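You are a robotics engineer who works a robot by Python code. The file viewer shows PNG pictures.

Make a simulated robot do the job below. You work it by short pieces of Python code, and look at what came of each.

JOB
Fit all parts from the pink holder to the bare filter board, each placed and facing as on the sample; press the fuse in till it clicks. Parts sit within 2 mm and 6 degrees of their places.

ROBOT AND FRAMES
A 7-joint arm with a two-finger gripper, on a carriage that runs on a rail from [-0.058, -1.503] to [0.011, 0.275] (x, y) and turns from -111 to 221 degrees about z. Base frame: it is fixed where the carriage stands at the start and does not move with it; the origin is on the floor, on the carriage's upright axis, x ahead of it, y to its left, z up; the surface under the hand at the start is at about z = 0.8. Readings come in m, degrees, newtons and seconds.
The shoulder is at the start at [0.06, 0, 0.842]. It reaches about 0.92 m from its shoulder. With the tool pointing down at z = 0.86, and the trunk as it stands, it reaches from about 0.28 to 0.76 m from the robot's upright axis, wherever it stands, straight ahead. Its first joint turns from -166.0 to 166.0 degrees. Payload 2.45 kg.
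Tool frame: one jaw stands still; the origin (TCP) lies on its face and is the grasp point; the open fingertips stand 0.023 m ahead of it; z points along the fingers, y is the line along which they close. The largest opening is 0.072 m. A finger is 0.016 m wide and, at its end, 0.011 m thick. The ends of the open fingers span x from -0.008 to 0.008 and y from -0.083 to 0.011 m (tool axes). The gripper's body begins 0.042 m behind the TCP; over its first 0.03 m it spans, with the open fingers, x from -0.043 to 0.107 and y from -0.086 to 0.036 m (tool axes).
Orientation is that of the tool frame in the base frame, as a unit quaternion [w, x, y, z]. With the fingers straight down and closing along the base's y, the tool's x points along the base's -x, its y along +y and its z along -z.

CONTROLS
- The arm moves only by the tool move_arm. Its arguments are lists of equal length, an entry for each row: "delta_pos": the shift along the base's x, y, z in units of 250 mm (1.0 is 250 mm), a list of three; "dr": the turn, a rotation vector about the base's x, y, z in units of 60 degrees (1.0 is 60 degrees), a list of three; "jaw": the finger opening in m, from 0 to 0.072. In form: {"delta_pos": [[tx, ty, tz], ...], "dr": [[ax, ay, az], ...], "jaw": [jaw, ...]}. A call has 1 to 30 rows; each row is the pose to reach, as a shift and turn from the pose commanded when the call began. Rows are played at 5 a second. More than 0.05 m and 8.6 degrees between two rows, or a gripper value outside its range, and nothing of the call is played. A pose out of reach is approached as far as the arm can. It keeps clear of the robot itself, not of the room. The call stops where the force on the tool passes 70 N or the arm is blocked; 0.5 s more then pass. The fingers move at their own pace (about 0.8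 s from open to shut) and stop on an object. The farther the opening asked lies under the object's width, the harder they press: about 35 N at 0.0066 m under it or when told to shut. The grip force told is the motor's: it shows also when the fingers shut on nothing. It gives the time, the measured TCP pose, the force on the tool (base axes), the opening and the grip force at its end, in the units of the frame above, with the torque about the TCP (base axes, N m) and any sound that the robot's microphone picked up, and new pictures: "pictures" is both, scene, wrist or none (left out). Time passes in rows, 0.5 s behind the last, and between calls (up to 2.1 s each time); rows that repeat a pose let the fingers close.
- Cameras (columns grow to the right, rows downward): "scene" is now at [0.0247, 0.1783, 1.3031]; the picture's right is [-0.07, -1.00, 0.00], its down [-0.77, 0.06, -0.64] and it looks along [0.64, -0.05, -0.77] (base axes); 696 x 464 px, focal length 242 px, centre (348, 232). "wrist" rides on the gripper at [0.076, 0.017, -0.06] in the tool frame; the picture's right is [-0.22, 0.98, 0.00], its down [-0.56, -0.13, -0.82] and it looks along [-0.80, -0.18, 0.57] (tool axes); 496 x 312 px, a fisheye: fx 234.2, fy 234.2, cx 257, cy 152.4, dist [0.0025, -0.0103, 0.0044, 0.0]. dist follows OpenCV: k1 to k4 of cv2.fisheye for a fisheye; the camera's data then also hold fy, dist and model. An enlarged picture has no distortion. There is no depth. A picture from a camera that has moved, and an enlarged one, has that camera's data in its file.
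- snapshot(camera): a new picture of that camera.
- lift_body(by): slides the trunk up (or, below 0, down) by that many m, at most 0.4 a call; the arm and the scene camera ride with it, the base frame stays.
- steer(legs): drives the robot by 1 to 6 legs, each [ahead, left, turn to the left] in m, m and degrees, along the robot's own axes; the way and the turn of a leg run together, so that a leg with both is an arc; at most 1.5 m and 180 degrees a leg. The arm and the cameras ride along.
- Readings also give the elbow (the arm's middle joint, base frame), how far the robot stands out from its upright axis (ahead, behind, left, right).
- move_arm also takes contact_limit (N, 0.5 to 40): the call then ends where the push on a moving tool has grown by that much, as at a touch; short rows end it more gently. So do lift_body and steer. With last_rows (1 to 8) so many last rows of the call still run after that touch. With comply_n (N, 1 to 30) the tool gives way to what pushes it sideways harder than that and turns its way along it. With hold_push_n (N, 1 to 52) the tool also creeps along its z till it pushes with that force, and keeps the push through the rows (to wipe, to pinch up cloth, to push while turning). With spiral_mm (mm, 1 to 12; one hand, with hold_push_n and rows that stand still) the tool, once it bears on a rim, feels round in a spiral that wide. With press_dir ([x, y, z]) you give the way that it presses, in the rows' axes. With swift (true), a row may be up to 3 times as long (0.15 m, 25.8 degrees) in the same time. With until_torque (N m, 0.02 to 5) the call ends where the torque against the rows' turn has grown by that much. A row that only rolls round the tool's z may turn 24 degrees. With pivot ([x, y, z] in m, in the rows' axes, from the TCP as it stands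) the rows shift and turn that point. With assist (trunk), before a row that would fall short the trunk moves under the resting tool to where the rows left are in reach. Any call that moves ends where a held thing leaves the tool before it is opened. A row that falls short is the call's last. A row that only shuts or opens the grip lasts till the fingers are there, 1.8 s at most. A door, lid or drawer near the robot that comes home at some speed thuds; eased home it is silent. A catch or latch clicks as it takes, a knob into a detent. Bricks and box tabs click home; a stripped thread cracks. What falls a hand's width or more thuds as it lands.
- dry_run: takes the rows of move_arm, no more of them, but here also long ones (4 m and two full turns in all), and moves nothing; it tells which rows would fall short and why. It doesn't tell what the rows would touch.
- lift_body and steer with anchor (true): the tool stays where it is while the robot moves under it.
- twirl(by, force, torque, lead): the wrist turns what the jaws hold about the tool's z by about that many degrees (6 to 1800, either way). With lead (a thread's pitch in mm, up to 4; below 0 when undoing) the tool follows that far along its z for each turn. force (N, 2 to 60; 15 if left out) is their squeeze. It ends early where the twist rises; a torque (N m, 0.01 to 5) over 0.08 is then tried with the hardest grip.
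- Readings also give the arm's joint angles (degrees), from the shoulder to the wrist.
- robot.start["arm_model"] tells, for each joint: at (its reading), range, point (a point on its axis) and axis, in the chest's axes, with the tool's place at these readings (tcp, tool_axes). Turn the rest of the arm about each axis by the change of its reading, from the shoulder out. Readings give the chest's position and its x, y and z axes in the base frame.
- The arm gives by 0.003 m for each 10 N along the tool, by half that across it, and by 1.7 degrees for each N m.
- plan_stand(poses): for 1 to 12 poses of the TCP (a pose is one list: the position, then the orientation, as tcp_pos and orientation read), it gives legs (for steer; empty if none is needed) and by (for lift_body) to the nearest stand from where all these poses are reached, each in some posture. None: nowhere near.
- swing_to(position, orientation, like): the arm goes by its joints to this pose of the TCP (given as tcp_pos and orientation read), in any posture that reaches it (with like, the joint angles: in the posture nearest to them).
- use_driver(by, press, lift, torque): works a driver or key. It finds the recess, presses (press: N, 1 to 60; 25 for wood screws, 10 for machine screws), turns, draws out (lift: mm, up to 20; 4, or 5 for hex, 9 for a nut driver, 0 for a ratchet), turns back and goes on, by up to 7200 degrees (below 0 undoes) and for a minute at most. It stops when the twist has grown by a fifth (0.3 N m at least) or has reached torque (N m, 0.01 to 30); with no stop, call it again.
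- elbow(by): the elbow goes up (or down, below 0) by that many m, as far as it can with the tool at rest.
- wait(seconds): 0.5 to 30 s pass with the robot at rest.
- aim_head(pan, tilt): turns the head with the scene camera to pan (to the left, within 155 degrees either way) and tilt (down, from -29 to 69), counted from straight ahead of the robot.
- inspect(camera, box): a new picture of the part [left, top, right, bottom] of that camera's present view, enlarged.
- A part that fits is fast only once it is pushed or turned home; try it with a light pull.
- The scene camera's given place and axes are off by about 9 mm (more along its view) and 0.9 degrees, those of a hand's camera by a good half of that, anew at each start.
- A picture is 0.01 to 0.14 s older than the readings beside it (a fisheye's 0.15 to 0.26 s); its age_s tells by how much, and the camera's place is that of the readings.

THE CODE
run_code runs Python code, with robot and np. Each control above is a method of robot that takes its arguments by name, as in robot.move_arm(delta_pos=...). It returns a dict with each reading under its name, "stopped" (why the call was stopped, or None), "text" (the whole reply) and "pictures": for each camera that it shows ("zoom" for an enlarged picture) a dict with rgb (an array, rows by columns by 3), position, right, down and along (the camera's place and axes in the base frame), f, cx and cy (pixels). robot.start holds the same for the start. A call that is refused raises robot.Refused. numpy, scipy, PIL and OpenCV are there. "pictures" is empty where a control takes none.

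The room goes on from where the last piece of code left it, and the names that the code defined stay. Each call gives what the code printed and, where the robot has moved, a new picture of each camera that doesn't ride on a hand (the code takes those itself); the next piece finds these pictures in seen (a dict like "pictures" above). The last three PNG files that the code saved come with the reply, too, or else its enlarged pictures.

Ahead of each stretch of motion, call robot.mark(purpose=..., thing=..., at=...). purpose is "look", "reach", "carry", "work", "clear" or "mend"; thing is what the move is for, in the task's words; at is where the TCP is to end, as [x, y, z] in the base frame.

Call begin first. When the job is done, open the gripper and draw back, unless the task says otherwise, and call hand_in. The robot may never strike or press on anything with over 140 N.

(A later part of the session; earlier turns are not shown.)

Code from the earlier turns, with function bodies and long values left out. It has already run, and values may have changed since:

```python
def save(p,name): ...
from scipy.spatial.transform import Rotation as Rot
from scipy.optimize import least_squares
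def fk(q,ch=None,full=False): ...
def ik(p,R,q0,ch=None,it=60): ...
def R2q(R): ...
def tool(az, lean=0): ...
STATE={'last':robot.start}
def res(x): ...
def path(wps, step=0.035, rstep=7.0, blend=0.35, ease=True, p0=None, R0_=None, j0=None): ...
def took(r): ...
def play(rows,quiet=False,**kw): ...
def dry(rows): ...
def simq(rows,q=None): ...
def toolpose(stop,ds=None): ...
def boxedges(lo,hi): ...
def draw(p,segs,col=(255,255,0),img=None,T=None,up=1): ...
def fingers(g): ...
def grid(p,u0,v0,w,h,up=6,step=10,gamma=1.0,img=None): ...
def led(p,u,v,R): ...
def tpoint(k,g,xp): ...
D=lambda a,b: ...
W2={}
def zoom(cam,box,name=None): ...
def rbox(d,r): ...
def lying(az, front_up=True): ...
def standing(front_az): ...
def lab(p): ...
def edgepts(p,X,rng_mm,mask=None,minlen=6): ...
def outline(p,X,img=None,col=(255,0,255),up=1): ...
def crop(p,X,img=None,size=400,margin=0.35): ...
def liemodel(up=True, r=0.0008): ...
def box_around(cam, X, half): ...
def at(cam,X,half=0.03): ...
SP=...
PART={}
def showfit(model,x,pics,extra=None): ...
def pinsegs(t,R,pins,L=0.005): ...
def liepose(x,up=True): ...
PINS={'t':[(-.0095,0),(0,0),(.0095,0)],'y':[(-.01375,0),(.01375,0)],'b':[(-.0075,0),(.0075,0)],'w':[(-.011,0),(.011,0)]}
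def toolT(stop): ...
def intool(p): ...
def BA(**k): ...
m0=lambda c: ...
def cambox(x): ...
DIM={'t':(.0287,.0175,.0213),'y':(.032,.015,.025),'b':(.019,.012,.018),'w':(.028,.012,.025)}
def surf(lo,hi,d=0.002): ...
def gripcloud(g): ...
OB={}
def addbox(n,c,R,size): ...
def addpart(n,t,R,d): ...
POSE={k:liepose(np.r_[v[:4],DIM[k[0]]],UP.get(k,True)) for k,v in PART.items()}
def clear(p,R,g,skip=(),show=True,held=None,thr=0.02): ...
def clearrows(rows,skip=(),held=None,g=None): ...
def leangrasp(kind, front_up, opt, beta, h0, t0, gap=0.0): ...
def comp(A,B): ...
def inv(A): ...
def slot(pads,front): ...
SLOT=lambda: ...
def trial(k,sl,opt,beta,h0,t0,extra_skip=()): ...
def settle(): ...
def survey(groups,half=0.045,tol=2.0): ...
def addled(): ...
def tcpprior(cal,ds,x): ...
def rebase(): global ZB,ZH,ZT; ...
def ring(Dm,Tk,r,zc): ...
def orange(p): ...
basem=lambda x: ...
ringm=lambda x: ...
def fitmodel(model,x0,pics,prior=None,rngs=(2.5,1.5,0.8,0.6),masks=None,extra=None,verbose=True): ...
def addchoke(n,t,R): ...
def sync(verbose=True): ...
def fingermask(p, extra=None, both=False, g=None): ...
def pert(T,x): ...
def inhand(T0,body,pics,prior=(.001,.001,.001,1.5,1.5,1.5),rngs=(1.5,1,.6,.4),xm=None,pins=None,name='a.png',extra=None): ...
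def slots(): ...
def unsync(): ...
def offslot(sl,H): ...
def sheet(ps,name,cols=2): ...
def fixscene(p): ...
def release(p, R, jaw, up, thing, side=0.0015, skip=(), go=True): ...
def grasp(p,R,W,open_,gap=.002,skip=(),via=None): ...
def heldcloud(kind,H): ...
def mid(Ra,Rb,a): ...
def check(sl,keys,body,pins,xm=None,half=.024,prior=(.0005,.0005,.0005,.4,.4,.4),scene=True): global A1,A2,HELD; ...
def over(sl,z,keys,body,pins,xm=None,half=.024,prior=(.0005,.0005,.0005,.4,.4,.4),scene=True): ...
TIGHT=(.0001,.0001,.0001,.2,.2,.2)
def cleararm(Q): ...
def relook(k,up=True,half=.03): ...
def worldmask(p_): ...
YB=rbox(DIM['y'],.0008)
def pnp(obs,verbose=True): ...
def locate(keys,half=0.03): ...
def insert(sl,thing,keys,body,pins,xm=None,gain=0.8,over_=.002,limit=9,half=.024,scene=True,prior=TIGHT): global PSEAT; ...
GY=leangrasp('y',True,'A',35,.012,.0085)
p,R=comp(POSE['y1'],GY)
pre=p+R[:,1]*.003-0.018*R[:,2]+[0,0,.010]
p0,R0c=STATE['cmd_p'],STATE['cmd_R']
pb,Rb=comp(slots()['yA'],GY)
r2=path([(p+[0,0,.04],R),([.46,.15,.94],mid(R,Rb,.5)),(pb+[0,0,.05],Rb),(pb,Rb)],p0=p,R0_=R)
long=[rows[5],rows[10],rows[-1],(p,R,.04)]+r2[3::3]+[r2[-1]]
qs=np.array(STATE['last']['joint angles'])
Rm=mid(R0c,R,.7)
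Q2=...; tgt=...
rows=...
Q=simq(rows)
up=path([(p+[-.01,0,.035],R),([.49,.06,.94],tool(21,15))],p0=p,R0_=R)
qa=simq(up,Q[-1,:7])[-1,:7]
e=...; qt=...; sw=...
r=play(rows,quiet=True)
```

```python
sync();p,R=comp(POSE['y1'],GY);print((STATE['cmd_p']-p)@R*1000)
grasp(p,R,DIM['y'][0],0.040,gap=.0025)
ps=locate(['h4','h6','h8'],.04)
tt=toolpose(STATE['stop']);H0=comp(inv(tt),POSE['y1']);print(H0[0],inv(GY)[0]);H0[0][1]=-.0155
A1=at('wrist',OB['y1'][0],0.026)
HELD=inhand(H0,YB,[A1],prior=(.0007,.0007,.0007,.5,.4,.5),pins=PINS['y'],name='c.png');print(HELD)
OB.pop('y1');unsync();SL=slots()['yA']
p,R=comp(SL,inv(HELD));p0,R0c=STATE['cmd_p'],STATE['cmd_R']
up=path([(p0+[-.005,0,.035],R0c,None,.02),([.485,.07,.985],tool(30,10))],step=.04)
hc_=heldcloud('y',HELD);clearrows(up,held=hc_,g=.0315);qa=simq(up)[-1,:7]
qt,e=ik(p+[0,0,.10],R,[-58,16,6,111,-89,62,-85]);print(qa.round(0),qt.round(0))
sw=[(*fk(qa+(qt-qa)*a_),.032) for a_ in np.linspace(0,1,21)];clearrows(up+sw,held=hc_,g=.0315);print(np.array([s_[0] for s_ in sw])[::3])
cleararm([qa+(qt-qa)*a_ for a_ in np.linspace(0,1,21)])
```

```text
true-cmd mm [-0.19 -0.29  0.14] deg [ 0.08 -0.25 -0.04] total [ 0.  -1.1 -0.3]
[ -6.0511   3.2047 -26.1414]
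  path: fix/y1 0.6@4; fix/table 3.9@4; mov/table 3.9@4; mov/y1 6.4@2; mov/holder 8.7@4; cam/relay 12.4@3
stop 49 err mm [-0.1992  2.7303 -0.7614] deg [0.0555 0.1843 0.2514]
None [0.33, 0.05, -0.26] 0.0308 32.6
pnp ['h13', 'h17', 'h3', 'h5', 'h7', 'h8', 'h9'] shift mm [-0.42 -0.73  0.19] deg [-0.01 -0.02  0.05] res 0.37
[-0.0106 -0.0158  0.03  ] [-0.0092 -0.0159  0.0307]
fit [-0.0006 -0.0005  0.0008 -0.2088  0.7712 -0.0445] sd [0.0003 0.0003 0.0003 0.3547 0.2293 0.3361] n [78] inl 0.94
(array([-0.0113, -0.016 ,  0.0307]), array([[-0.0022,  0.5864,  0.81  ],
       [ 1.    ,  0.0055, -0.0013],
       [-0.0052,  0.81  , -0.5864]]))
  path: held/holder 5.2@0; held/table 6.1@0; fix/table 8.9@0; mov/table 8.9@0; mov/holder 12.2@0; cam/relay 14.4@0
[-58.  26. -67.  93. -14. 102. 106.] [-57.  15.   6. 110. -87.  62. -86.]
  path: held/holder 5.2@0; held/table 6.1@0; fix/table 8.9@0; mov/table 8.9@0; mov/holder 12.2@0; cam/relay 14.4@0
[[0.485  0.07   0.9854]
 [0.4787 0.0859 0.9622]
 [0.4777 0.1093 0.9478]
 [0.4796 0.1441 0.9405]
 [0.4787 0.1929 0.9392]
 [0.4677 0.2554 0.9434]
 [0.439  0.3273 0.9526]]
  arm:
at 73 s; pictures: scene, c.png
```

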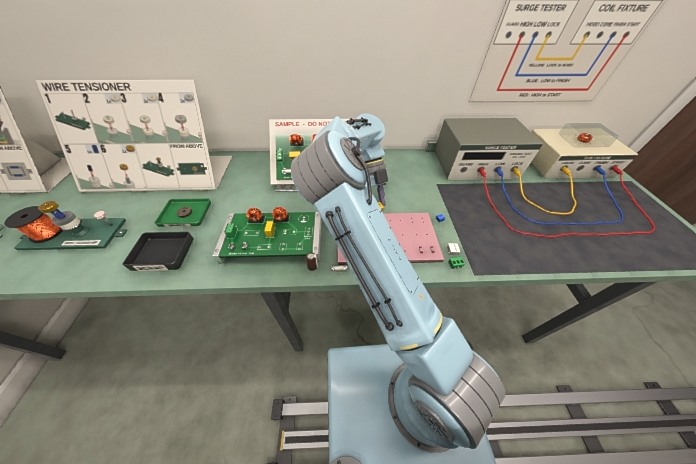

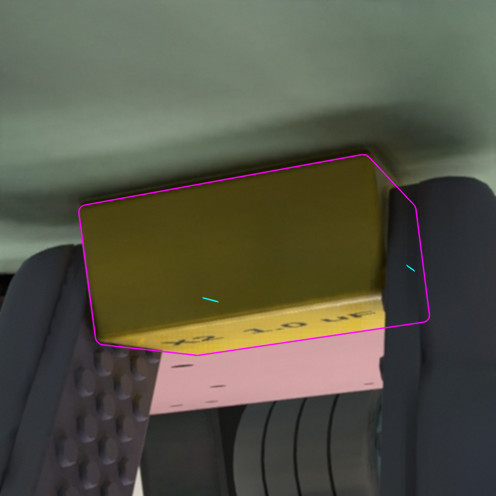

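```python
robot.mark(purpose='carry',thing='yellow capacitor',at=p.round(4).tolist())
r=play(up,quiet=True);print(r['stopped'],r['joint angles'])
def swing(p_,R_,like):
    r=robot.swing_to(position=[float(v) for v in p_],orientation=R2q(R_),like=[float(v) for v in like]);took(r)
    STATE['cmd_p'],STATE['cmd_R']=np.array(p_,float),R_;STATE['off']=np.zeros(3);STATE['offR']=np.eye(3)
    print(r['stopped'],r['joint angles'],r['clock'],'err',(np.array(r['tcp_pos'])-p_)*1000,r['grip_width']);return r
r=swing(p+[0,0,.11],R,qt)
rows=path([(p+[0,0,.04],R,None,.035),(p+[0,0,.010],R,None,.02)])
clearrows(rows,held=hc_,g=.0315);dry(rows)
if not r['stopped'] and abs(r['joint angles'][2])<30:
    r=play(rows,quiet=True);print(r['stopped'],r['contact_force'],r['grip_width'],r['grasp_force'],r['joint angles']);settle()
    KY=['w1','w2','re1','bA1','yB2','chL3']
    check(SL,KY,YB,PINS['y'],half=.03,prior=(.0005,.0005,.0005,.4,.4,.4),scene=True);print(HELD[0])
    save(robot.snapshot(camera='wrist')['pictures']['wrist'],'a.png')
```

```text
stop 51 err mm [-1.3  1.  -0.5] deg [ 0.3277 -0.0498  0.1143]
None [-58.2, 26.4, -68.1, 93.1, -13.6, 102.5, 105.6]
None [-59.1, 14.6, 3.8, 108.9, -85.2, 61.5, -88.9] 82.0 err [ 0.3943 -0.296  -0.2257] 0.0308
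  path: held/board 5.0@4; mov/IN 11.8@4; fix/yB 14.1@4; fix/board 17.2@4; mov/board 17.2@4
5 rows: every row is in reach
stop 53 err mm [-1.2057  0.904  -0.6257] deg [-0.0533  0.2025 -0.1662]
None [0.3, 1.0, 0.1] 0.0308 32.7 [-58.0, 23.0, 5.5, 117.1, -98.0, 57.7, -66.8]
pnp ['bA1', 'bA2', 're1', 're2', 're3', 'w2'] shift mm [ 0.87 -0.46 -0.39] deg [-0.   -0.01  0.06] res 0.25
fit [ 0.0005  0.0004 -0.0004  0.1685 -0.9309 -0.1004] sd [0.0002 0.0002 0.0002 0.286  0.1992 0.2721] n [79, 0] inl 0.99
part - place mm [-0.09 -0.45  9.92] deg [0.11 1.17 0.12]
[-0.0107 -0.0156  0.0303]
at 84 s; pictures: scene, c.png, a.png
```

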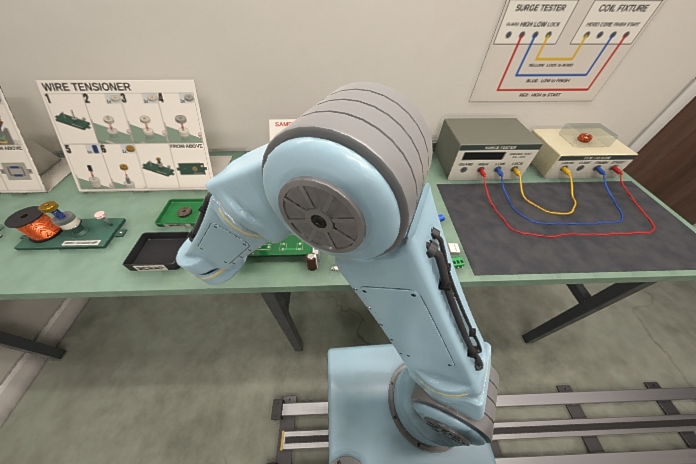

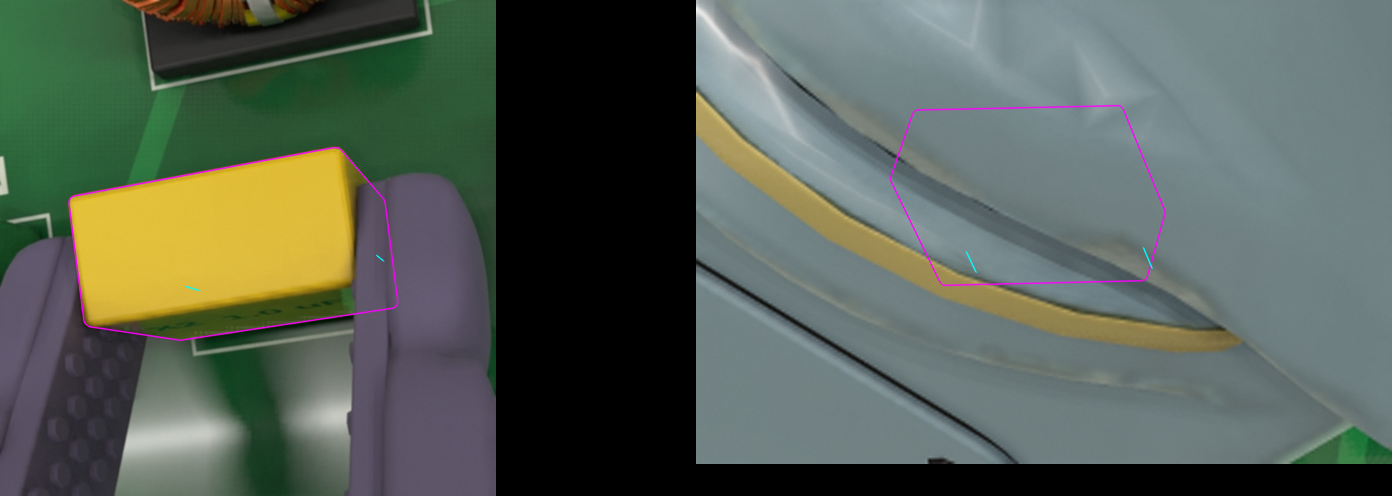

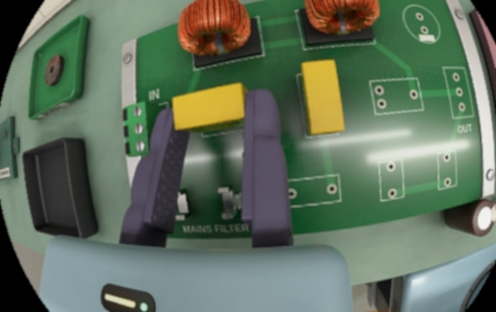

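```python
CLIPPICS=[SP['clips'],W2['clips'],at('wrist',[.38,.412,.84],0.03)]
HELD=inhand(HELD,YB,[A1],prior=(.0003,.0003,.0003,.3,.3,.3),pins=PINS['y'],name='c.png',rngs=(.6,.4));offslot(SL,HELD)
over(SL,.0066,KY,YB,PINS['y'],None,.03,TIGHT,False)
save(CLIPPICS[2],'a.png')
```

```text
fit [ 0.      0.     -0.0001 -0.0173 -0.1476 -0.0096] sd [0.0001 0.0001 0.0001 0.2228 0.1667 0.2186] n [80] inl 0.98
part - place mm [-0.15 -0.48  9.97] deg [0.1  1.32 0.11]
true-cmd mm [ 0.05 -0.08 -0.7 ] deg [ 0.06  0.24 -0.08] total [ 0.  -0.1 -0.7]
stop 55 err mm [-1.1649  0.0234  1.1545] deg [ 0.0074 -0.1035  0.1765]
None [-0.8, -0.4, 0.7]
pnp ['bA1', 'bA2', 're1', 're2', 're3', 'w2'] shift mm [-1.4  -0.23 -1.28] deg [0.02 0.01 0.04] res 0.16
fit [-0.      0.     -0.      0.01   -0.0706 -0.0119] sd [0.0001 0.0001 0.0001 0.1564 0.1249 0.1536] n [80] inl 0.99
part - place mm [ 0.08 -0.38  7.41] deg [-0.02  0.01  0.17]
at 85 s; pictures: scene, c.png, a.png
```

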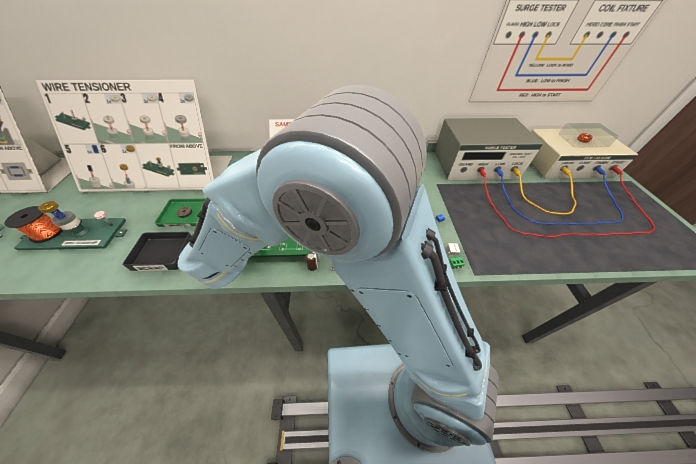

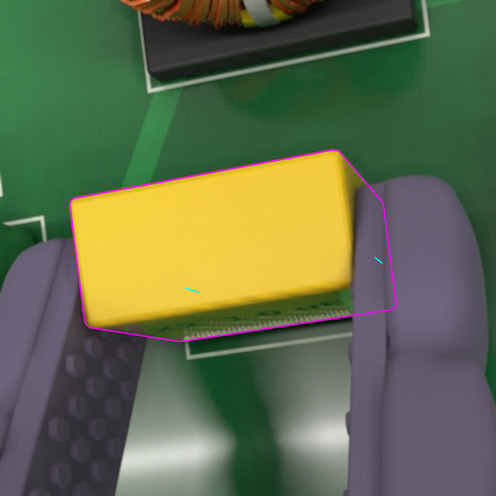

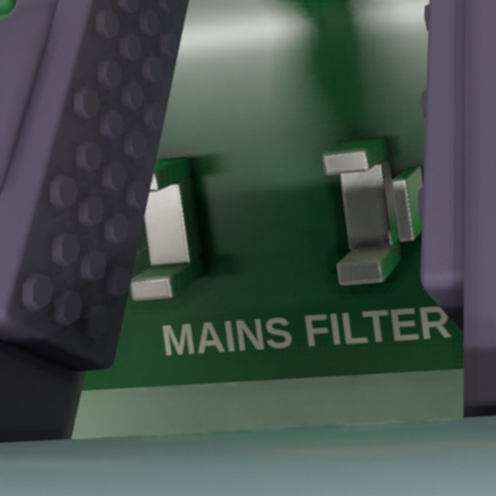

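```python
insert(SL,'yellow capacitor',KY,YB,PINS['y'],half=.03,scene=False)
addpart('yA',*SL,DIM['y'])
for o,b_ in(('A',36),('B',50)):
    trial('b2','bA',o,b_,.009,.007);trial('t2','OUT',o,b_,.0095,.0105);trial('w','w',o,b_,.011,.008)
```

```text
true-cmd mm [ 0.13 -0.42  0.79] deg [-0.02 -0.06  0.15] total [ 0.2 -0.5  0.1]
stop 57 err mm [ 0.6053 -0.1994  2.0831] deg [ 0.1064 -0.0879  0.2431]
None [-0.1, 0.8, 6.2] [0.02, -0.09, -0.02] 0.0308 []
pnp ['bA1', 'bA2', 're1', 're2', 're3', 'w1', 'w2'] shift mm [0.15 0.81 0.09] deg [-0.02  0.03 -0.  ] res 0.31
fit [ 0.      0.      0.      0.0177  0.0141 -0.0041] sd [0.0001 0.0001 0.0001 0.1567 0.1238 0.1537] n [80] inl 0.98
part - place mm [0.46 0.56 1.2 ] deg [ 0.12 -0.12  0.21]
b2 bA A 36 [ 0.4535 -0.1164  0.8258] [0.385  0.288  0.8567]
  fix/table 2.1; mov/table 2.1; cam/t2 6.3; mov/mat 7.3; cam/w 7.5; fix/holder 13.5; cam/mat 16.3; cam/table 16.9
  fix/board 2.5; mov/board 2.5; body/ec 7.9; body/railR 11.9; body/board 15.9
  pick + [  27   13   -1  136   74   29 -127] - [ 27  13   0 136 -91 -29  68]
  place + [-25  16  -1 133  76  55  25] - [ -27   16   -3  133  -75  -56 -126]
t2 OUT A 36 [ 0.3305 -0.1244  0.8292] [0.4337 0.2273 0.8572]
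  mov/holder 1.8; fix/table 5.6; mov/table 5.6; cam/b2 9.1; fix/w 13.3; fix/mat 13.7
  fix/board 3.0; mov/board 3.0; fix/railR 4.1; mov/railR 4.1
  pick + [ 15  19  -2 124 -37  84 142] - [  -3   21  -25  124 -164  -82    1]
  place + [-13  19  -1 128  63  62  25] - [ -10   19    3  128  -85  -61 -122]
w w A 36 [ 0.345  -0.1319  0.8266] [0.3572 0.3409 0.8587]
  fix/table 3.0; mov/table 3.0; fix/t2 5.5; cam/mat 15.7; cam/table 17.7; mov/mat 19.0
  fix/board 4.5; mov/board 4.5; mov/clipR 6.5
  pick + [  43   16    3  130   13   71 -168] - [  30   17  -13  130 -123  -74   48]
  place + [-82  20 -18 128 -95  50 -57] - [-73  19  -7 128 111 -55 152]
b2 bA B 50 [ 0.4555 -0.1357  0.8219] [0.3663 0.2926 0.8608]
  fix/table 0.7; mov/table 0.7; mov/holder 8.4; fix/mat 12.0; body/w 13.2; body/mat 17.5; body/holder 18.2; body/table 19.5
  fix/board 3.9; mov/board 3.9
  pick + [ 32  17  -2 140  94  46  18] - [  29   17   -6  140  -62  -47 -137]
  place + [ -28   12    3  131   59   40 -126] - [-30  12   0 131 -99 -41  74]
t2 OUT B 50 [ 0.3322 -0.0954  0.8254] [0.4051 0.2322 0.8613]
  fix/holder 3.8; fix/table 4.2; mov/table 4.2; mov/mat 7.4; mov/w 8.4; body/holder 11.0; fix/w 17.4
  fix/board 4.4; mov/board 4.4; fix/railR 5.5; mov/railR 5.5
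  pick + [ 11  26   0 121 -43  99 -39] - [  12   26    1  121 -163  -99 -158]
  place + [ -20   13   -2  129   51   49 -133] - [ -20   13   -1  129 -103  -49   73]
w w B 50 [ 0.3724 -0.1388  0.8228] [0.3621 0.3687 0.8628]
  mov/t2 -0.4; fix/table 1.5; mov/table 1.5; fix/mat 15.4; mov/mat 16.9; body/mat 18.4
  fix/board 5.9; mov/board 5.9; fix/clipR 11.5
  pick + [ 42  25  -1 124  15  86   1] - [  40   25   -3  124 -114  -87 -130]
  place + [-60  19   5 118 -76  51 101] - [-63  19   1 118 132 -49 -54]
at 86 s; pictures: scene, c.png
```

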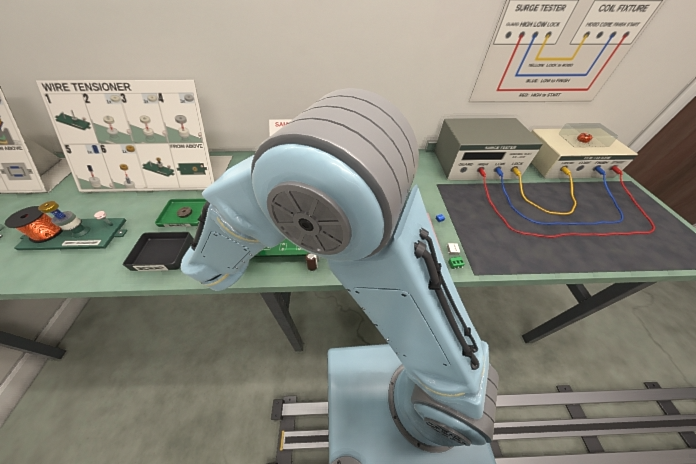

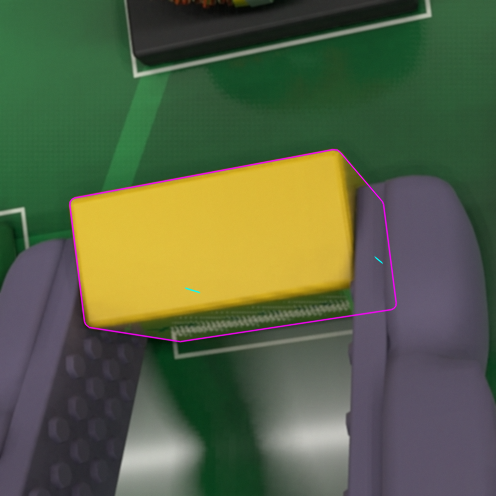

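```python
p,R=PSEAT
release(p,R,0.0375,[p+R[:,1]*.003+[-.012,0,.022],p+R[:,1]*.003+[-.018,0,.045]],'yellow capacitor',side=.002)
unsync()
GB=leangrasp('b',True,'B',51,.008,.0088);trial('b2','bA','B',51,.008,.0088);p,R=comp(POSE['b2'],GB)
pre=p+R[:,1]*.003-0.016*R[:,2]+[0,0,.012]
p0,R0c=STATE['cmd_p'],STATE['cmd_R']
rows=path([([.40,.26,.94],tool(10,-22),0.032),([.42,.05,.93],tool(18,-15),0.028),(pre+[-.005,.015,.035],tool(18,-42),0.028),(pre,R,0.028,0.02)],step=.045,rstep=8)
clearrows(rows);Q=simq(rows);print(Q[::2].round(0));cleararm(Q);dry(rows)
```

```text
path: fix/yA 0.8@0; mov/yA 4.2@1; mov/IN 6.5@0; fix/board 6.6@0; mov/board 6.7@0; fix/yB 10.7@0; mov/clipL 15.6@0
stop 58 err mm [ 2.7145 -0.9013  0.6873] deg [ 0.1112 -0.344  -0.2696]
None [0.3, 1.0, -1.1] 0.0377
b2 bA B 51 [ 0.4562 -0.1354  0.8234] [0.3662 0.2911 0.8601]
  fix/table 2.4; mov/table 2.4; mov/holder 8.5; fix/mat 12.9; body/w 13.9; body/mat 17.9; body/holder 18.9; body/table 19.9
  fix/board 3.0; mov/board 3.0
  pick + [ 36  17   2 140  95  46  17] - [  33   17   -1  140  -61  -47 -139]
  place + [ -27   12    4  130   58   40 -124] - [ -33   12   -3  130 -101  -41   76]
  path: fix/b2 15.2@16; mov/b2 16.5@16; mov/holder 19.3@16
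[[ -57.   16.    7.  118.  -90.   57.  -76.    0.]
 [ -45.    9.    9.  119.  -64.   45. -104.    0.]
 [ -33.    5.   10.  117.  -33.   47. -145.    0.]
 [ -24.    0.    6.  122.  -21.   46. -169.    0.]
 [-100.  -13.  -75.  125.  -35.   51. -172.    0.]
 [ -92.  -25.  -74.  129.  -49.   49. -171.    0.]
 [ -82.  -32.  -78.  135.  -57.   31. -170.    0.]
 [ -79.  -37.  -90.  137.  -65.   12. -166.    0.]
 [ -86.  -29. -109.  140.  -62.  -14. -160.    0.]]
  arm: 
17 rows: every row is in reach
at 88 s; pictures: scene
```

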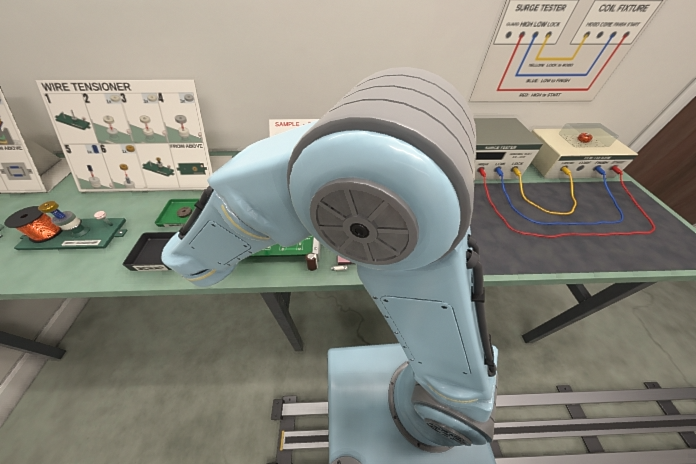

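```python
def jpath(qa,qb,pts,jaws,n):
    # wrist joints and joint 3 go evenly from qa to qb while the TCP follows the smooth line through pts
    pts=np.array(pts);S=np.r_[0,np.cumsum(np.linalg.norm(np.diff(pts,axis=0),axis=1))];S/=S[-1]
    v=np.ones(n);v[0]=.5;v[-1]=.6;ss=np.cumsum(v)/v.sum();rows=[];q=np.array(qa,float);ch=np.array(STATE['last']['chest position'])
    for s_ in ss:
        w=min(.08,s_,1-s_);tt_=s_+np.linspace(-w,w,5);P=np.array([np.interp(tt_,S,pts[:,i]).mean() for i in range(3)])
        q[[2,4,5,6]]=(np.array(qa)+(np.array(qb)-qa)*s_)[[2,4,5,6]]
        def f(y):
            qq=q.copy();qq[[0,1,3]]=y;return fk(qq,ch)[0]-P
        q[[0,1,3]]=least_squares(f,q[[0,1,3]]).x
        rows.append((P,fk(q,ch)[1],jaws[0]+(jaws[1]-jaws[0])*s_))
    return rows
def steps(rows):
    P=[STATE['cmd_p']]+[r_[0] for r_ in rows];Rr=[STATE['cmd_R']]+[r_[1] for r_ in rows]
    print('max step mm',max(np.linalg.norm(P[i+1]-P[i]) for i in range(len(rows)))*1000,'deg',max(np.degrees(Rot.from_matrix(Rr[i+1]@Rr[i].T).magnitude()) for i in range(len(rows))))
qs=np.array(STATE['last']['joint angles']);hi=pre+[-.008,.01,.03]
qt,e=ik(hi,R,[33,17,-1,140,-61,-47,-139]);print(qs,qt.round(0))
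rows=jpath(qs,qt,[p0,[.40,.28,.935],[.43,.02,.925],hi],(.0375,.028),14)
rows+=path([(pre,R,.028,.018)],p0=rows[-1][0],R0_=R,j0=.028)
steps(rows);clearrows(rows);Q=simq(rows);print(Q[::2].round(0));cleararm(Q);dry(rows)
```

```text
[-59.7  18.8   5.8 117.2 -95.6  61.4 -71.5] [  35.    7.   -1.  140.  -74.  -46. -124.]
max step mm 39.80761801572322 deg 5.00444303928709
  path: fix/b2 15.2@16; mov/b2 16.5@16; mov/holder 19.3@16
[[ -58.   16.    6.  120.  -95.   57.  -74.    0.]
 [ -49.    5.    4.  129.  -92.   41.  -81.    0.]
 [ -42.   -3.   -2.  136.  -89.   25.  -89.    0.]
 [ -35.   -7.  -11.  141.  -88.   11.  -96.    0.]
 [ -24.   -9.  -19.  143.  -76.   -3. -114.    0.]
 [ -19.   -5.  -32.  143.  -79.  -21. -115.    0.]
 [  -9.    6.  -43.  141.  -74.  -46. -119.    0.]
 [  -4.   12.  -45.  140.  -69.  -57. -122.    0.]
 [  -2.   17.  -44.  140.  -64.  -61. -125.    0.]]
  arm: 
17 rows: every row is in reach
at 88 s; pictures: scene
```

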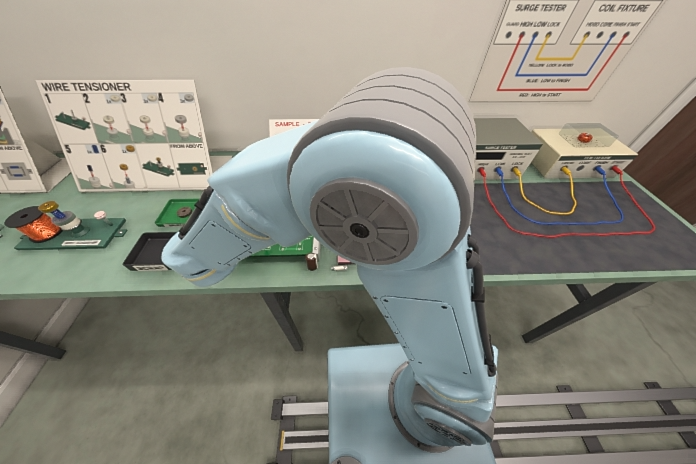

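```python
rows=jpath(qs,qt,[p0,[.435,.28,.94],[.47,.04,.935],hi],(.0375,.028),14)
rows+=path([(pre,R,.028,.018)],p0=rows[-1][0],R0_=R,j0=.028)
steps(rows);clearrows(rows);Q=simq(rows);print(Q[::4].round(0));cleararm(Q);d=dry(rows)
robot.mark(purpose='reach',thing='blue capacitor',at=p.round(4).tolist())
r=play(rows,quiet=True);print(r['stopped'],r['contact_force'],r['joint angles']);settle()
ps=locate(['h10','h11','h8','h21'],.03)
x=relook('b2',half=.022)
save(zoom('scene',[208,195,328,275]),'b.png')
```

```text
max step mm 41.08919437589433 deg 3.7892906347128723
  path: fix/b2 15.2@16; mov/b2 16.5@16; mov/holder 19.3@16
[[ -57.   16.    6.  119.  -95.   57.  -73.    0.]
 [ -39.    1.   -3.  131.  -88.   24.  -89.    0.]
 [ -24.   -4.  -20.  137.  -81.   -6. -108.    0.]
 [  -6.    6.  -39.  140.  -74.  -46. -119.    0.]
 [   1.   16.  -40.  140.  -65.  -60. -126.    0.]]
  arm: 
17 rows: every row is in reach
stop 59 err mm [-0.5835  1.3279  1.9957] deg [-0.1231 -0.0211  0.1439]
None [-0.4, 0.7, 0.4] [-81.1, -40.6, -96.4, 139.6, -141.5, 6.6, -93.3]
pnp ['h10', 'h11', 'h20', 'h21', 'h7', 'h8', 'h9'] shift mm [-1.3  -0.86 -0.05] deg [-0.06  0.03 -0.01] res 0.32
fit [  0.4777  -0.1183 197.9018   0.8002   0.0188   0.0119   0.0179] sd [0.     0.0001 0.3746 0.0001 0.0001 0.0001 0.0001] n [56] inl 1.0
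moved [-0.1486  0.163  -0.1311]
at 93 s; pictures: scene, a.png, b.png
```

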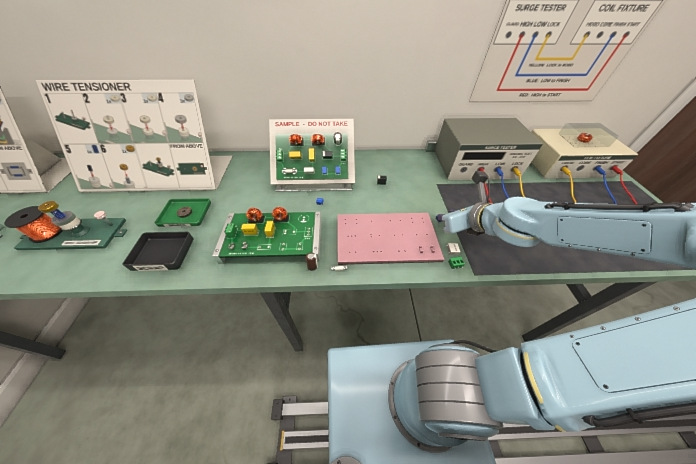

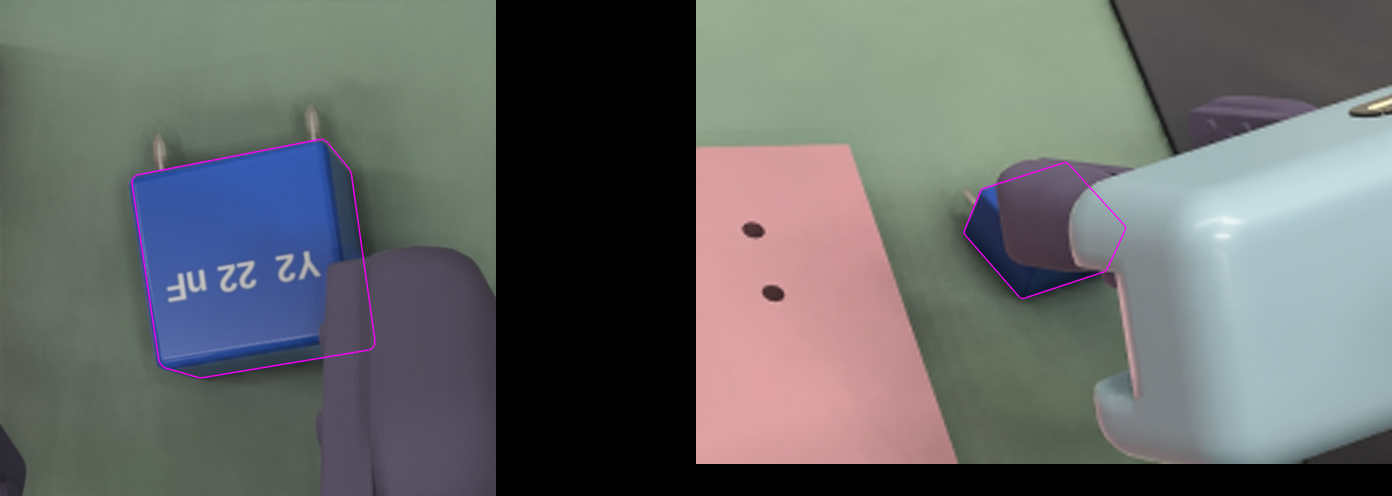

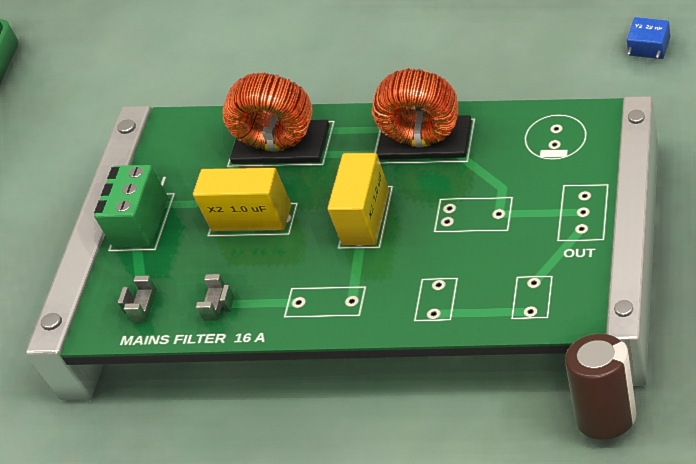

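```python
print(STATE['last']['elbow'])
PART['b2']=x;POSE['b2']=liepose(x);sync();p,R=comp(POSE['b2'],GB);print((STATE['cmd_p']-p)@R*1000)
rows=path([(p+R[:,1]*.0025-R[:,2]*.002,R,.028,.010)])+[(p,R,.026)]
Q=simq(rows);print(Q.round(0));cleararm(Q);dry(rows)
pb,Rb=comp(slots()['bA'],GB)
r2=path([(p+[0,0,.04],R),([.43,.05,.93],mid(R,Rb,.45)),(pb+[0,-.02,.06],Rb),(pb,Rb)],p0=p,R0_=R);Q2=simq(r2,Q[-1,:7]);print(Q2[::2].round(0))
```

```text
[0.0578, -0.2699, 1.1457]
true-cmd mm [-0.72  0.28  1.02] deg [-0.18  0.07  0.04] total [-0.5 -0.5  0.6]
[  9.7862   2.8026 -24.5467]
[[ -82.  -42.  -97.  140. -142.    8.  -94.    0.]
 [ -84.  -43.  -98.  140. -143.   10.  -94.    0.]
 [ -85.  -45.  -99.  140. -144.   12.  -95.    0.]
 [ -86.  -45.  -99.  140. -145.   13.  -95.    0.]
 [ -86.  -46.  -99.  140. -145.   14.  -95.    0.]]
  arm: 
5 rows: every row is in reach
[[ -84.  -42.  -98.  139. -142.    9.  -94.    0.]
 [ -83.  -28.  -95.  138. -128.    0.  -83.    0.]
 [ -82.   -9.  -95.  138. -115.  -16.  -65.    0.]
 [ -83.   13. -103.  135. -104.  -42.  -42.    0.]
 [ -88.   20. -107.  131. -107.  -55.  -14.    0.]
 [ -91.   24. -106.  128. -107.  -64.   10.    0.]
 [ -94.   25. -104.  127. -106.  -71.   30.    0.]
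 [ -96.   25. -101.  126. -103.  -75.   48.    0.]
 [ -97.   24.  -96.  126.  -98.  -78.   64.    0.]
 [ -98.   23.  -91.  126.  -92.  -78.   77.    0.]
 [ -96.   24.  -84.  128.  -85.  -76.   84.    0.]
 [ -90.   29.  -75.  130.  -76.  -76.   77.    0.]]
at 93 s; pictures: scene
```

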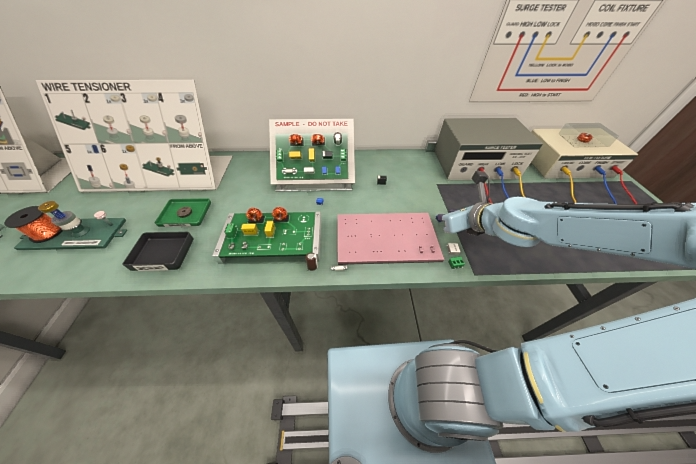

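```python
grasp(p,R,DIM['b'][0],0.028,gap=.0025)
print(STATE['last']['joint angles'])
ps=locate(['h10','h11','h8','h21'],.03)
BB=rbox(DIM['b'],.0008)
tt=toolpose(STATE['stop']);H0=comp(inv(tt),POSE['b2']);print(H0[0],inv(GB)[0]);H0[0][1]=-.0091
A1=at('wrist',OB['b2'][0],0.02);A2=at('scene',OB['b2'][0],0.02)
HELD=inhand(H0,BB,[A1],prior=(.0004,.0007,.0004,.5,.3,.5),pins=PINS['b'],name='c.png');print(HELD)
OB.pop('b2');unsync();SL=slots()['bA']
p,R=comp(SL,inv(HELD));p0,R0c=STATE['cmd_p'],STATE['cmd_R'];hc_=heldcloud('b',HELD)
for tgt,Rl in(([.45,-.13,.92],tool(18,-51)),([.45,-.13,.92],tool(18,-65)),([.45,-.13,.92],tool(30,-55)),([.45,-.13,.92],tool(0,-45)),([.45,-.13,.92],tool(0,-25))):
    up=path([(p0+[0,0,.02],R0c,None,.02),(tgt,Rl)]);Q=simq(up);qa=Q[-1,:7];print(qa.round(0),'min j6',Q[:,5].min().round(0))
    qt,e=ik(p+[0,-.01,.09],R,[-27,12,4,130,58,40,-124])
    sw=[(*fk(qa+(qt-qa)*a_),.02) for a_ in np.linspace(0,1,21)];clearrows(up+sw,held=hc_,g=.0185);print(np.array([s_[0] for s_ in sw])[::4].T)
```

```text
path: fix/b2 0.3@4; fix/table 2.4@4; mov/table 2.4@4; mov/holder 6.9@4; mov/b2 7.8@2; fix/mat 11.0@3; body/w 14.0@4; body/mat 17.9@4; body/holder 18.9@4; body/table 19.9@4
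stop 61 err mm [2.1554 1.0892 0.1303] deg [ 0.1414 -0.084   0.0095]
None [-0.09, 0.62, 0.44] 0.0175 32.0
[-86.5, -46.5, -98.8, 139.7, -141.9, 14.6, -98.8]
pnp ['h10', 'h11', 'h20', 'h21', 'h6', 'h7', 'h8', 'h9'] shift mm [-1.56 -1.33  0.29] deg [-0.02  0.04 -0.05] res 0.19
[ 0.0021 -0.0108  0.0297] [ 0.0028 -0.0095  0.031 ]
fit [-0.0001 -0.      0.0002  0.0218  0.1268 -0.0364] sd [0.0002 0.0002 0.0003 0.4262 0.2889 0.4201] n [45] inl 0.69
(array([ 0.002 , -0.0091,  0.0299]), array([[-0.0039, -0.7764, -0.6303],
       [-1.    ,  0.0027,  0.0028],
       [-0.0005,  0.6303, -0.7764]]))
[ -71.  -25.  -88.  134. -127.  -12.  -88.] min j6 -12.0
  path: held/table 3.4@0; fix/table 5.9@0; mov/table 5.9@0; fix/mat 13.9@0; mov/holder 14.8@0; body/w 17.0@0
[[ 0.45    0.4779  0.4803  0.4613  0.4203  0.3666]
 [-0.13   -0.1007 -0.0478  0.0377  0.1533  0.2812]
 [ 0.9203  0.9836  0.9996  0.9771  0.947   0.9487]]
[ -74.  -50.  -80.  140. -141.   13.  -96.] min j6 10.0
  path: held/table 3.4@0; fix/table 5.9@0; mov/table 5.9@0; fix/mat 13.9@0; mov/holder 14.8@0; body/w 17.0@0
[[ 0.45    0.444   0.4302  0.4129  0.3894  0.3666]
 [-0.13   -0.121  -0.0634  0.0336  0.155   0.2812]
 [ 0.9203  0.9901  1.0156  1.      0.966   0.9487]]
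[ -74.  -32.  -92.  131. -132.  -21.  -91.] min j6 -21.0
  path: held/table 3.4@0; fix/table 5.9@0; mov/table 5.9@0; fix/mat 13.9@0; mov/holder 14.8@0; body/w 17.0@0
[[ 0.45    0.482   0.4867  0.469   0.4258  0.3666]
 [-0.13   -0.1035 -0.0523  0.0332  0.1505  0.2812]
 [ 0.9203  1.0056  1.0321  1.0054  0.9611  0.9487]]
[ -63.  -10.  -83.  135. -116.   -9.  -80.] min j6 -9.0
  path: held/table 4.0@0; fix/table 6.5@0; mov/table 6.6@0; fix/mat 14.1@0; mov/holder 15.0@0; body/w 17.5@0
[[ 0.45    0.4807  0.4842  0.464   0.4223  0.3666]
 [-0.13   -0.0946 -0.0406  0.0434  0.1567  0.2812]
 [ 0.9203  0.9532  0.9549  0.9365  0.9248  0.9487]]
[-116.   -3. -136.  124. -158.  -36.  -22.] min j6 -36.0
  path: held/table 4.0@0; fix/table 6.5@0; mov/table 6.5@0; fix/mat 14.1@0; mov/holder 15.0@0; body/w 17.4@0
[[ 0.45    0.5198  0.5416  0.5175  0.4524  0.3666]
 [-0.13   -0.0515 -0.0082  0.0459  0.1473  0.2812]
 [ 0.9203  0.9763  1.0026  0.9747  0.9338  0.9487]]
at 96 s; pictures: scene, c.png
```

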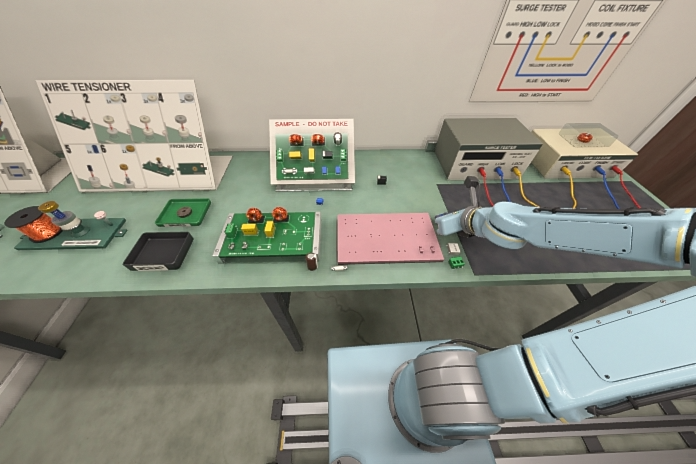

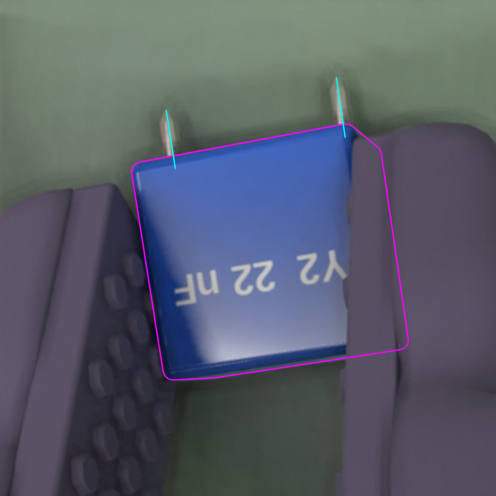

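```python
up=path([(p0+[0,0,.02],R0c,None,.02),([.45,-.13,.92],tool(18,-65))])
qt,e=ik(p+[0,-.01,.09],R,[-27,12,4,130,58,40,-124])
robot.mark(purpose='carry',thing='blue capacitor',at=p.round(4).tolist())
r=play(up,quiet=True);print(r['stopped'],r['joint angles'])
qa=np.array(r['joint angles']);sw=[(*fk(qa+(qt-qa)*a_),.02) for a_ in np.linspace(0,1,21)];clearrows(sw,held=hc_,g=.0185);cleararm([qa+(qt-qa)*a_ for a_ in np.linspace(0,1,21)])
assert min(s_[0][2] for s_ in sw)>.91
r=swing(p+[0,-.01,.09],R,qt)
rows=path([(p+[0,0,.035],R,None,.035),(p+[0,0,.010],R,None,.02)])
clearrows(rows,held=hc_,g=.0185);dry(rows)
if not r['stopped'] and abs(r['joint angles'][2])<30:
    r=play(rows,quiet=True);print(r['stopped'],r['contact_force'],r['grip_width'],r['grasp_force'],r['joint angles']);settle()
    KB=['bB1','bB2','bA1','w2','re3']
    check(SL,KB,BB,PINS['b'],half=.022,prior=(.0003,.0003,.0003,.4,.3,.4),scene=True);print(HELD[0])
    save(robot.snapshot(camera='wrist')['pictures']['wrist'],'a.png')
```

```text
stop 63 err mm [-0.8 -0.2 -0.1] deg [-0.1242  0.1091 -0.0662]
None [-73.7, -49.6, -80.2, 139.6, -140.4, 12.0, -96.2]
  path: 
  arm: 
Traceback (most recent call last):
  File "code79", line 8, in <module>
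    r=swing(p+[0,-.01,.09],R,qt)
  File "code71", line 5, in swing
    r=robot.swing_to(position=[float(v) for v in p_],orientation=R2q(R_),like=[float(v) for v in like]);took(r)
Refused: it found no way there; nothing moved
at 97 s; pictures: scene
```

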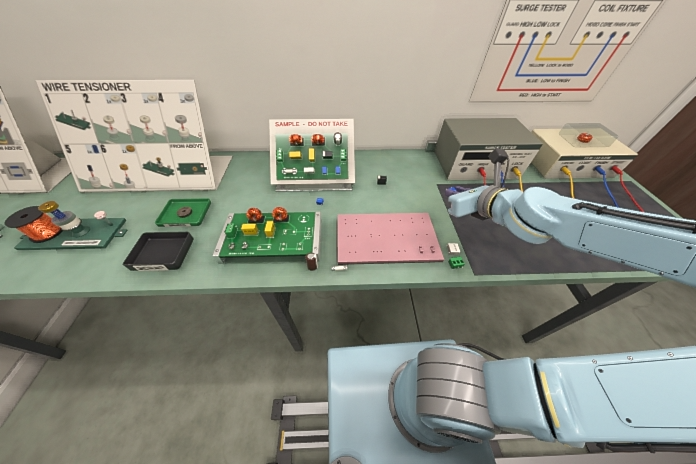

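```python
qa=np.array(STATE['last']['joint angles'])
done=False
for tgt,Rt in(([.40,.26,1.0],R),([.44,.20,1.0],R),([.46,.15,1.0],mid(R0c,R,.7)),([.48,.05,1.0],mid(R0c,R,.5))):
    tgt=np.array(tgt);qt,e=ik(tgt,Rt,[-20,8,4,120,58,40,-124])
    QQ=[qa+(qt-qa)*a_ for a_ in np.linspace(0,1,21)];sw=[(*fk(q_),.02) for q_ in QQ];print(tgt,qt.round(0),e.round(5),'min z',min(s_[0][2] for s_ in sw).round(3));clearrows(sw,held=hc_,g=.0185);cleararm(QQ)
    if min(s_[0][2] for s_ in sw)<.91 or e>1e-4:continue
    try:
        r=swing(tgt,Rt,qt);done=True;break
    except robot.Refused as ex:print('refused',ex)
```

```text
[0.4  0.26 1.  ] [ -21.    3.    2.  113.   27.   64. -105.] 0.0 min z 0.921
  path: 
  arm: 
refused it found no way there; nothing moved
[0.44 0.2  1.  ] [ -14.    5.   -2.  110.   24.   72. -116.] 0.0 min z 0.921
  path: 
  arm: 
refused it found no way there; nothing moved
[0.46 0.15 1.  ] [ -14.    3.   -2.  108.    7.   66. -138.] 0.0 min z 0.921
  path: 
  arm: 
refused it found no way there; nothing moved
[0.48 0.05 1.  ] [  -7.    1.   -7.  111.    5.   58. -167.] 0.0 min z 0.921
  path: 
  arm: 
refused it found no way there; nothing moved
at 97 s; pictures: scene
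```

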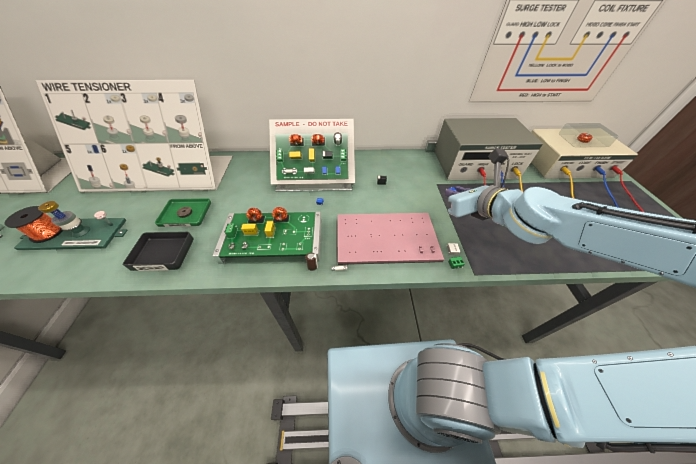

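```python
for tgt,Rt,like in((p+[0,-.01,.09],R,[-33,12,-3,130,-101,-41,76]),([.42,.22,1.0],R,[-33,5,-3,120,-120,-55,60]),([.48,.05,.98],mid(R0c,R,.5),[-5,5,-3,120,-120,-45,-20]),([.50,-.05,.97],tool(5,-40),[15,5,0,130,-85,-40,-100])):
    tgt=np.array(tgt);qt,e=ik(tgt,Rt,like)
    QQ=[qa+(qt-qa)*a_ for a_ in np.linspace(0,1,21)];sw=[(*fk(q_),.02) for q_ in QQ];print(tgt,qt.round(0),e.round(5),'min z',min(s_[0][2] for s_ in sw).round(3));clearrows(sw,held=hc_,g=.0185);cleararm(QQ)
    if min(s_[0][2] for s_ in sw)<.91 or e>1e-4:continue
    try:
        r=swing(tgt,Rt,qt);done=True;break
    except robot.Refused as ex:print('refused',ex)
```

```text
[0.3666 0.2812 0.9487] [ -34.    3.   -5.  123. -115.  -52.  100.] 0.0 min z 0.921
  path: 
  arm: 
refused it found no way there; nothing moved
[0.42 0.22 1.  ] [ -26.    3.  -10.  112. -116.  -70.  106.] 0.0 min z 0.921
  path: 
  arm: 
refused it found no way there; nothing moved
[0.48 0.05 0.98] [  -7.    2.   -7.  114. -144.  -54.   41.] 0.0 min z 0.921
  path: 
  arm: 
None [-14.3, 1.8, -14.5, 113.3, -143.3, -55.0, 40.5] 102.3 err [ 1.8 -0.3 -0.3] 0.0175
at 102 s; pictures: scene
```

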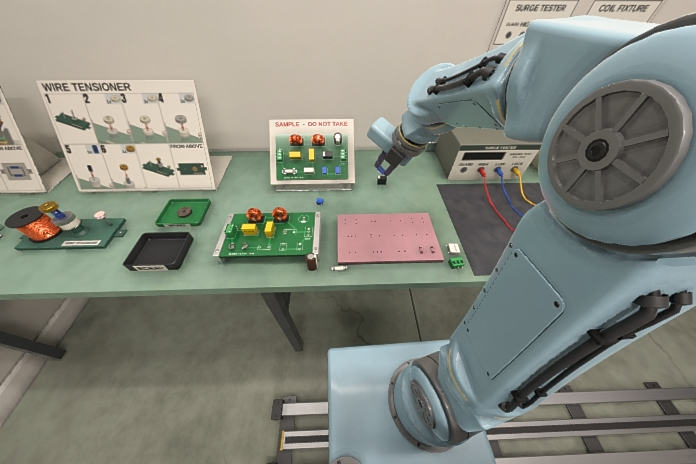

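```python
p0,R0c=STATE['cmd_p'],STATE['cmd_R']
rows=path([(p+[.02,-.06,.075],mid(R0c,R,.8)),(p+[0,0,.035],R,None,.03),(p+[0,0,.010],R,None,.02)],step=.04,rstep=7)
clearrows(rows,held=hc_,g=.0185);Q=simq(rows);print(Q[::2].round(0));cleararm(Q);dry(rows)
```

```text
path: held/board 5.0@12; mov/board 11.5@12; fix/board 11.6@12
[[ -15.    1.  -14.  114. -143.  -55.   45.    0.]
 [ -18.    1.  -11.  116. -140.  -57.   61.    0.]
 [ -21.    2.   -8.  119. -135.  -57.   73.    0.]
 [ -24.    2.   -6.  121. -129.  -55.   83.    0.]
 [ -27.    4.   -3.  124. -120.  -51.   89.    0.]
 [ -29.    8.    0.  128. -109.  -44.   86.    0.]
 [ -29.   11.    1.  130. -103.  -41.   79.    0.]]
  arm: 
13 rows: every row is in reach
at 102 s; pictures: scene
```

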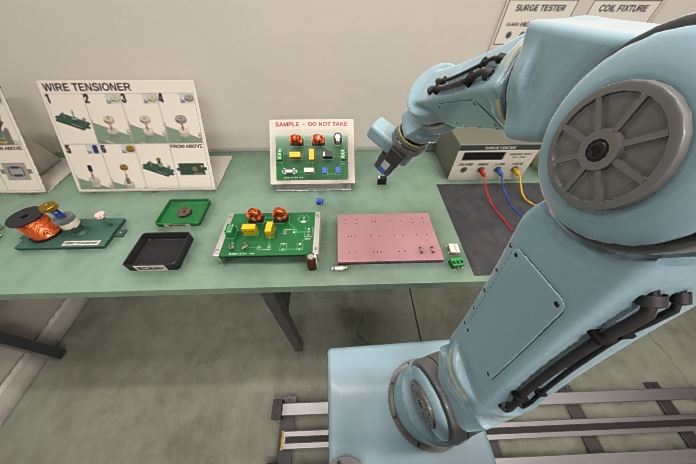

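```python
r=play(rows,quiet=True);print(r['stopped'],r['contact_force'],r['grip_width'],r['grasp_force'],r['joint angles']);settle()
KB=['bB1','bB2','bA1','w2','re3']
check(SL,KB,BB,PINS['b'],half=.022,prior=(.0003,.0003,.0003,.4,.3,.4),scene=True);print(HELD[0])
save(robot.snapshot(camera='wrist')['pictures']['wrist'],'a.png')
```

```text
stop 65 err mm [-0.1103 -0.6658  0.6778] deg [-0.3349 -0.0844 -0.0324]
None [0.9, 0.5, 0.0] 0.0175 32.1 [-28.5, 10.6, 2.1, 129.4, -104.4, -40.8, 79.7]
pnp ['bA1', 'bA2', 'bB1', 'bB2', 'out3', 're1', 're2', 're3'] shift mm [-0.3   0.21  2.11] deg [-0.05  0.01 -0.05] res 0.3
fit [ 0.0001  0.0002 -0.0003  0.0364 -0.0776 -0.1875] sd [0.0001 0.0001 0.0001 0.3243 0.2645 0.3022] n [45, 21] inl 0.88
part - place mm [-0.48 -0.83 10.62] deg [-0.18 -0.22  0.13]
[ 0.0022 -0.0089  0.0296]
at 106 s; pictures: scene, c.png, a.png
```

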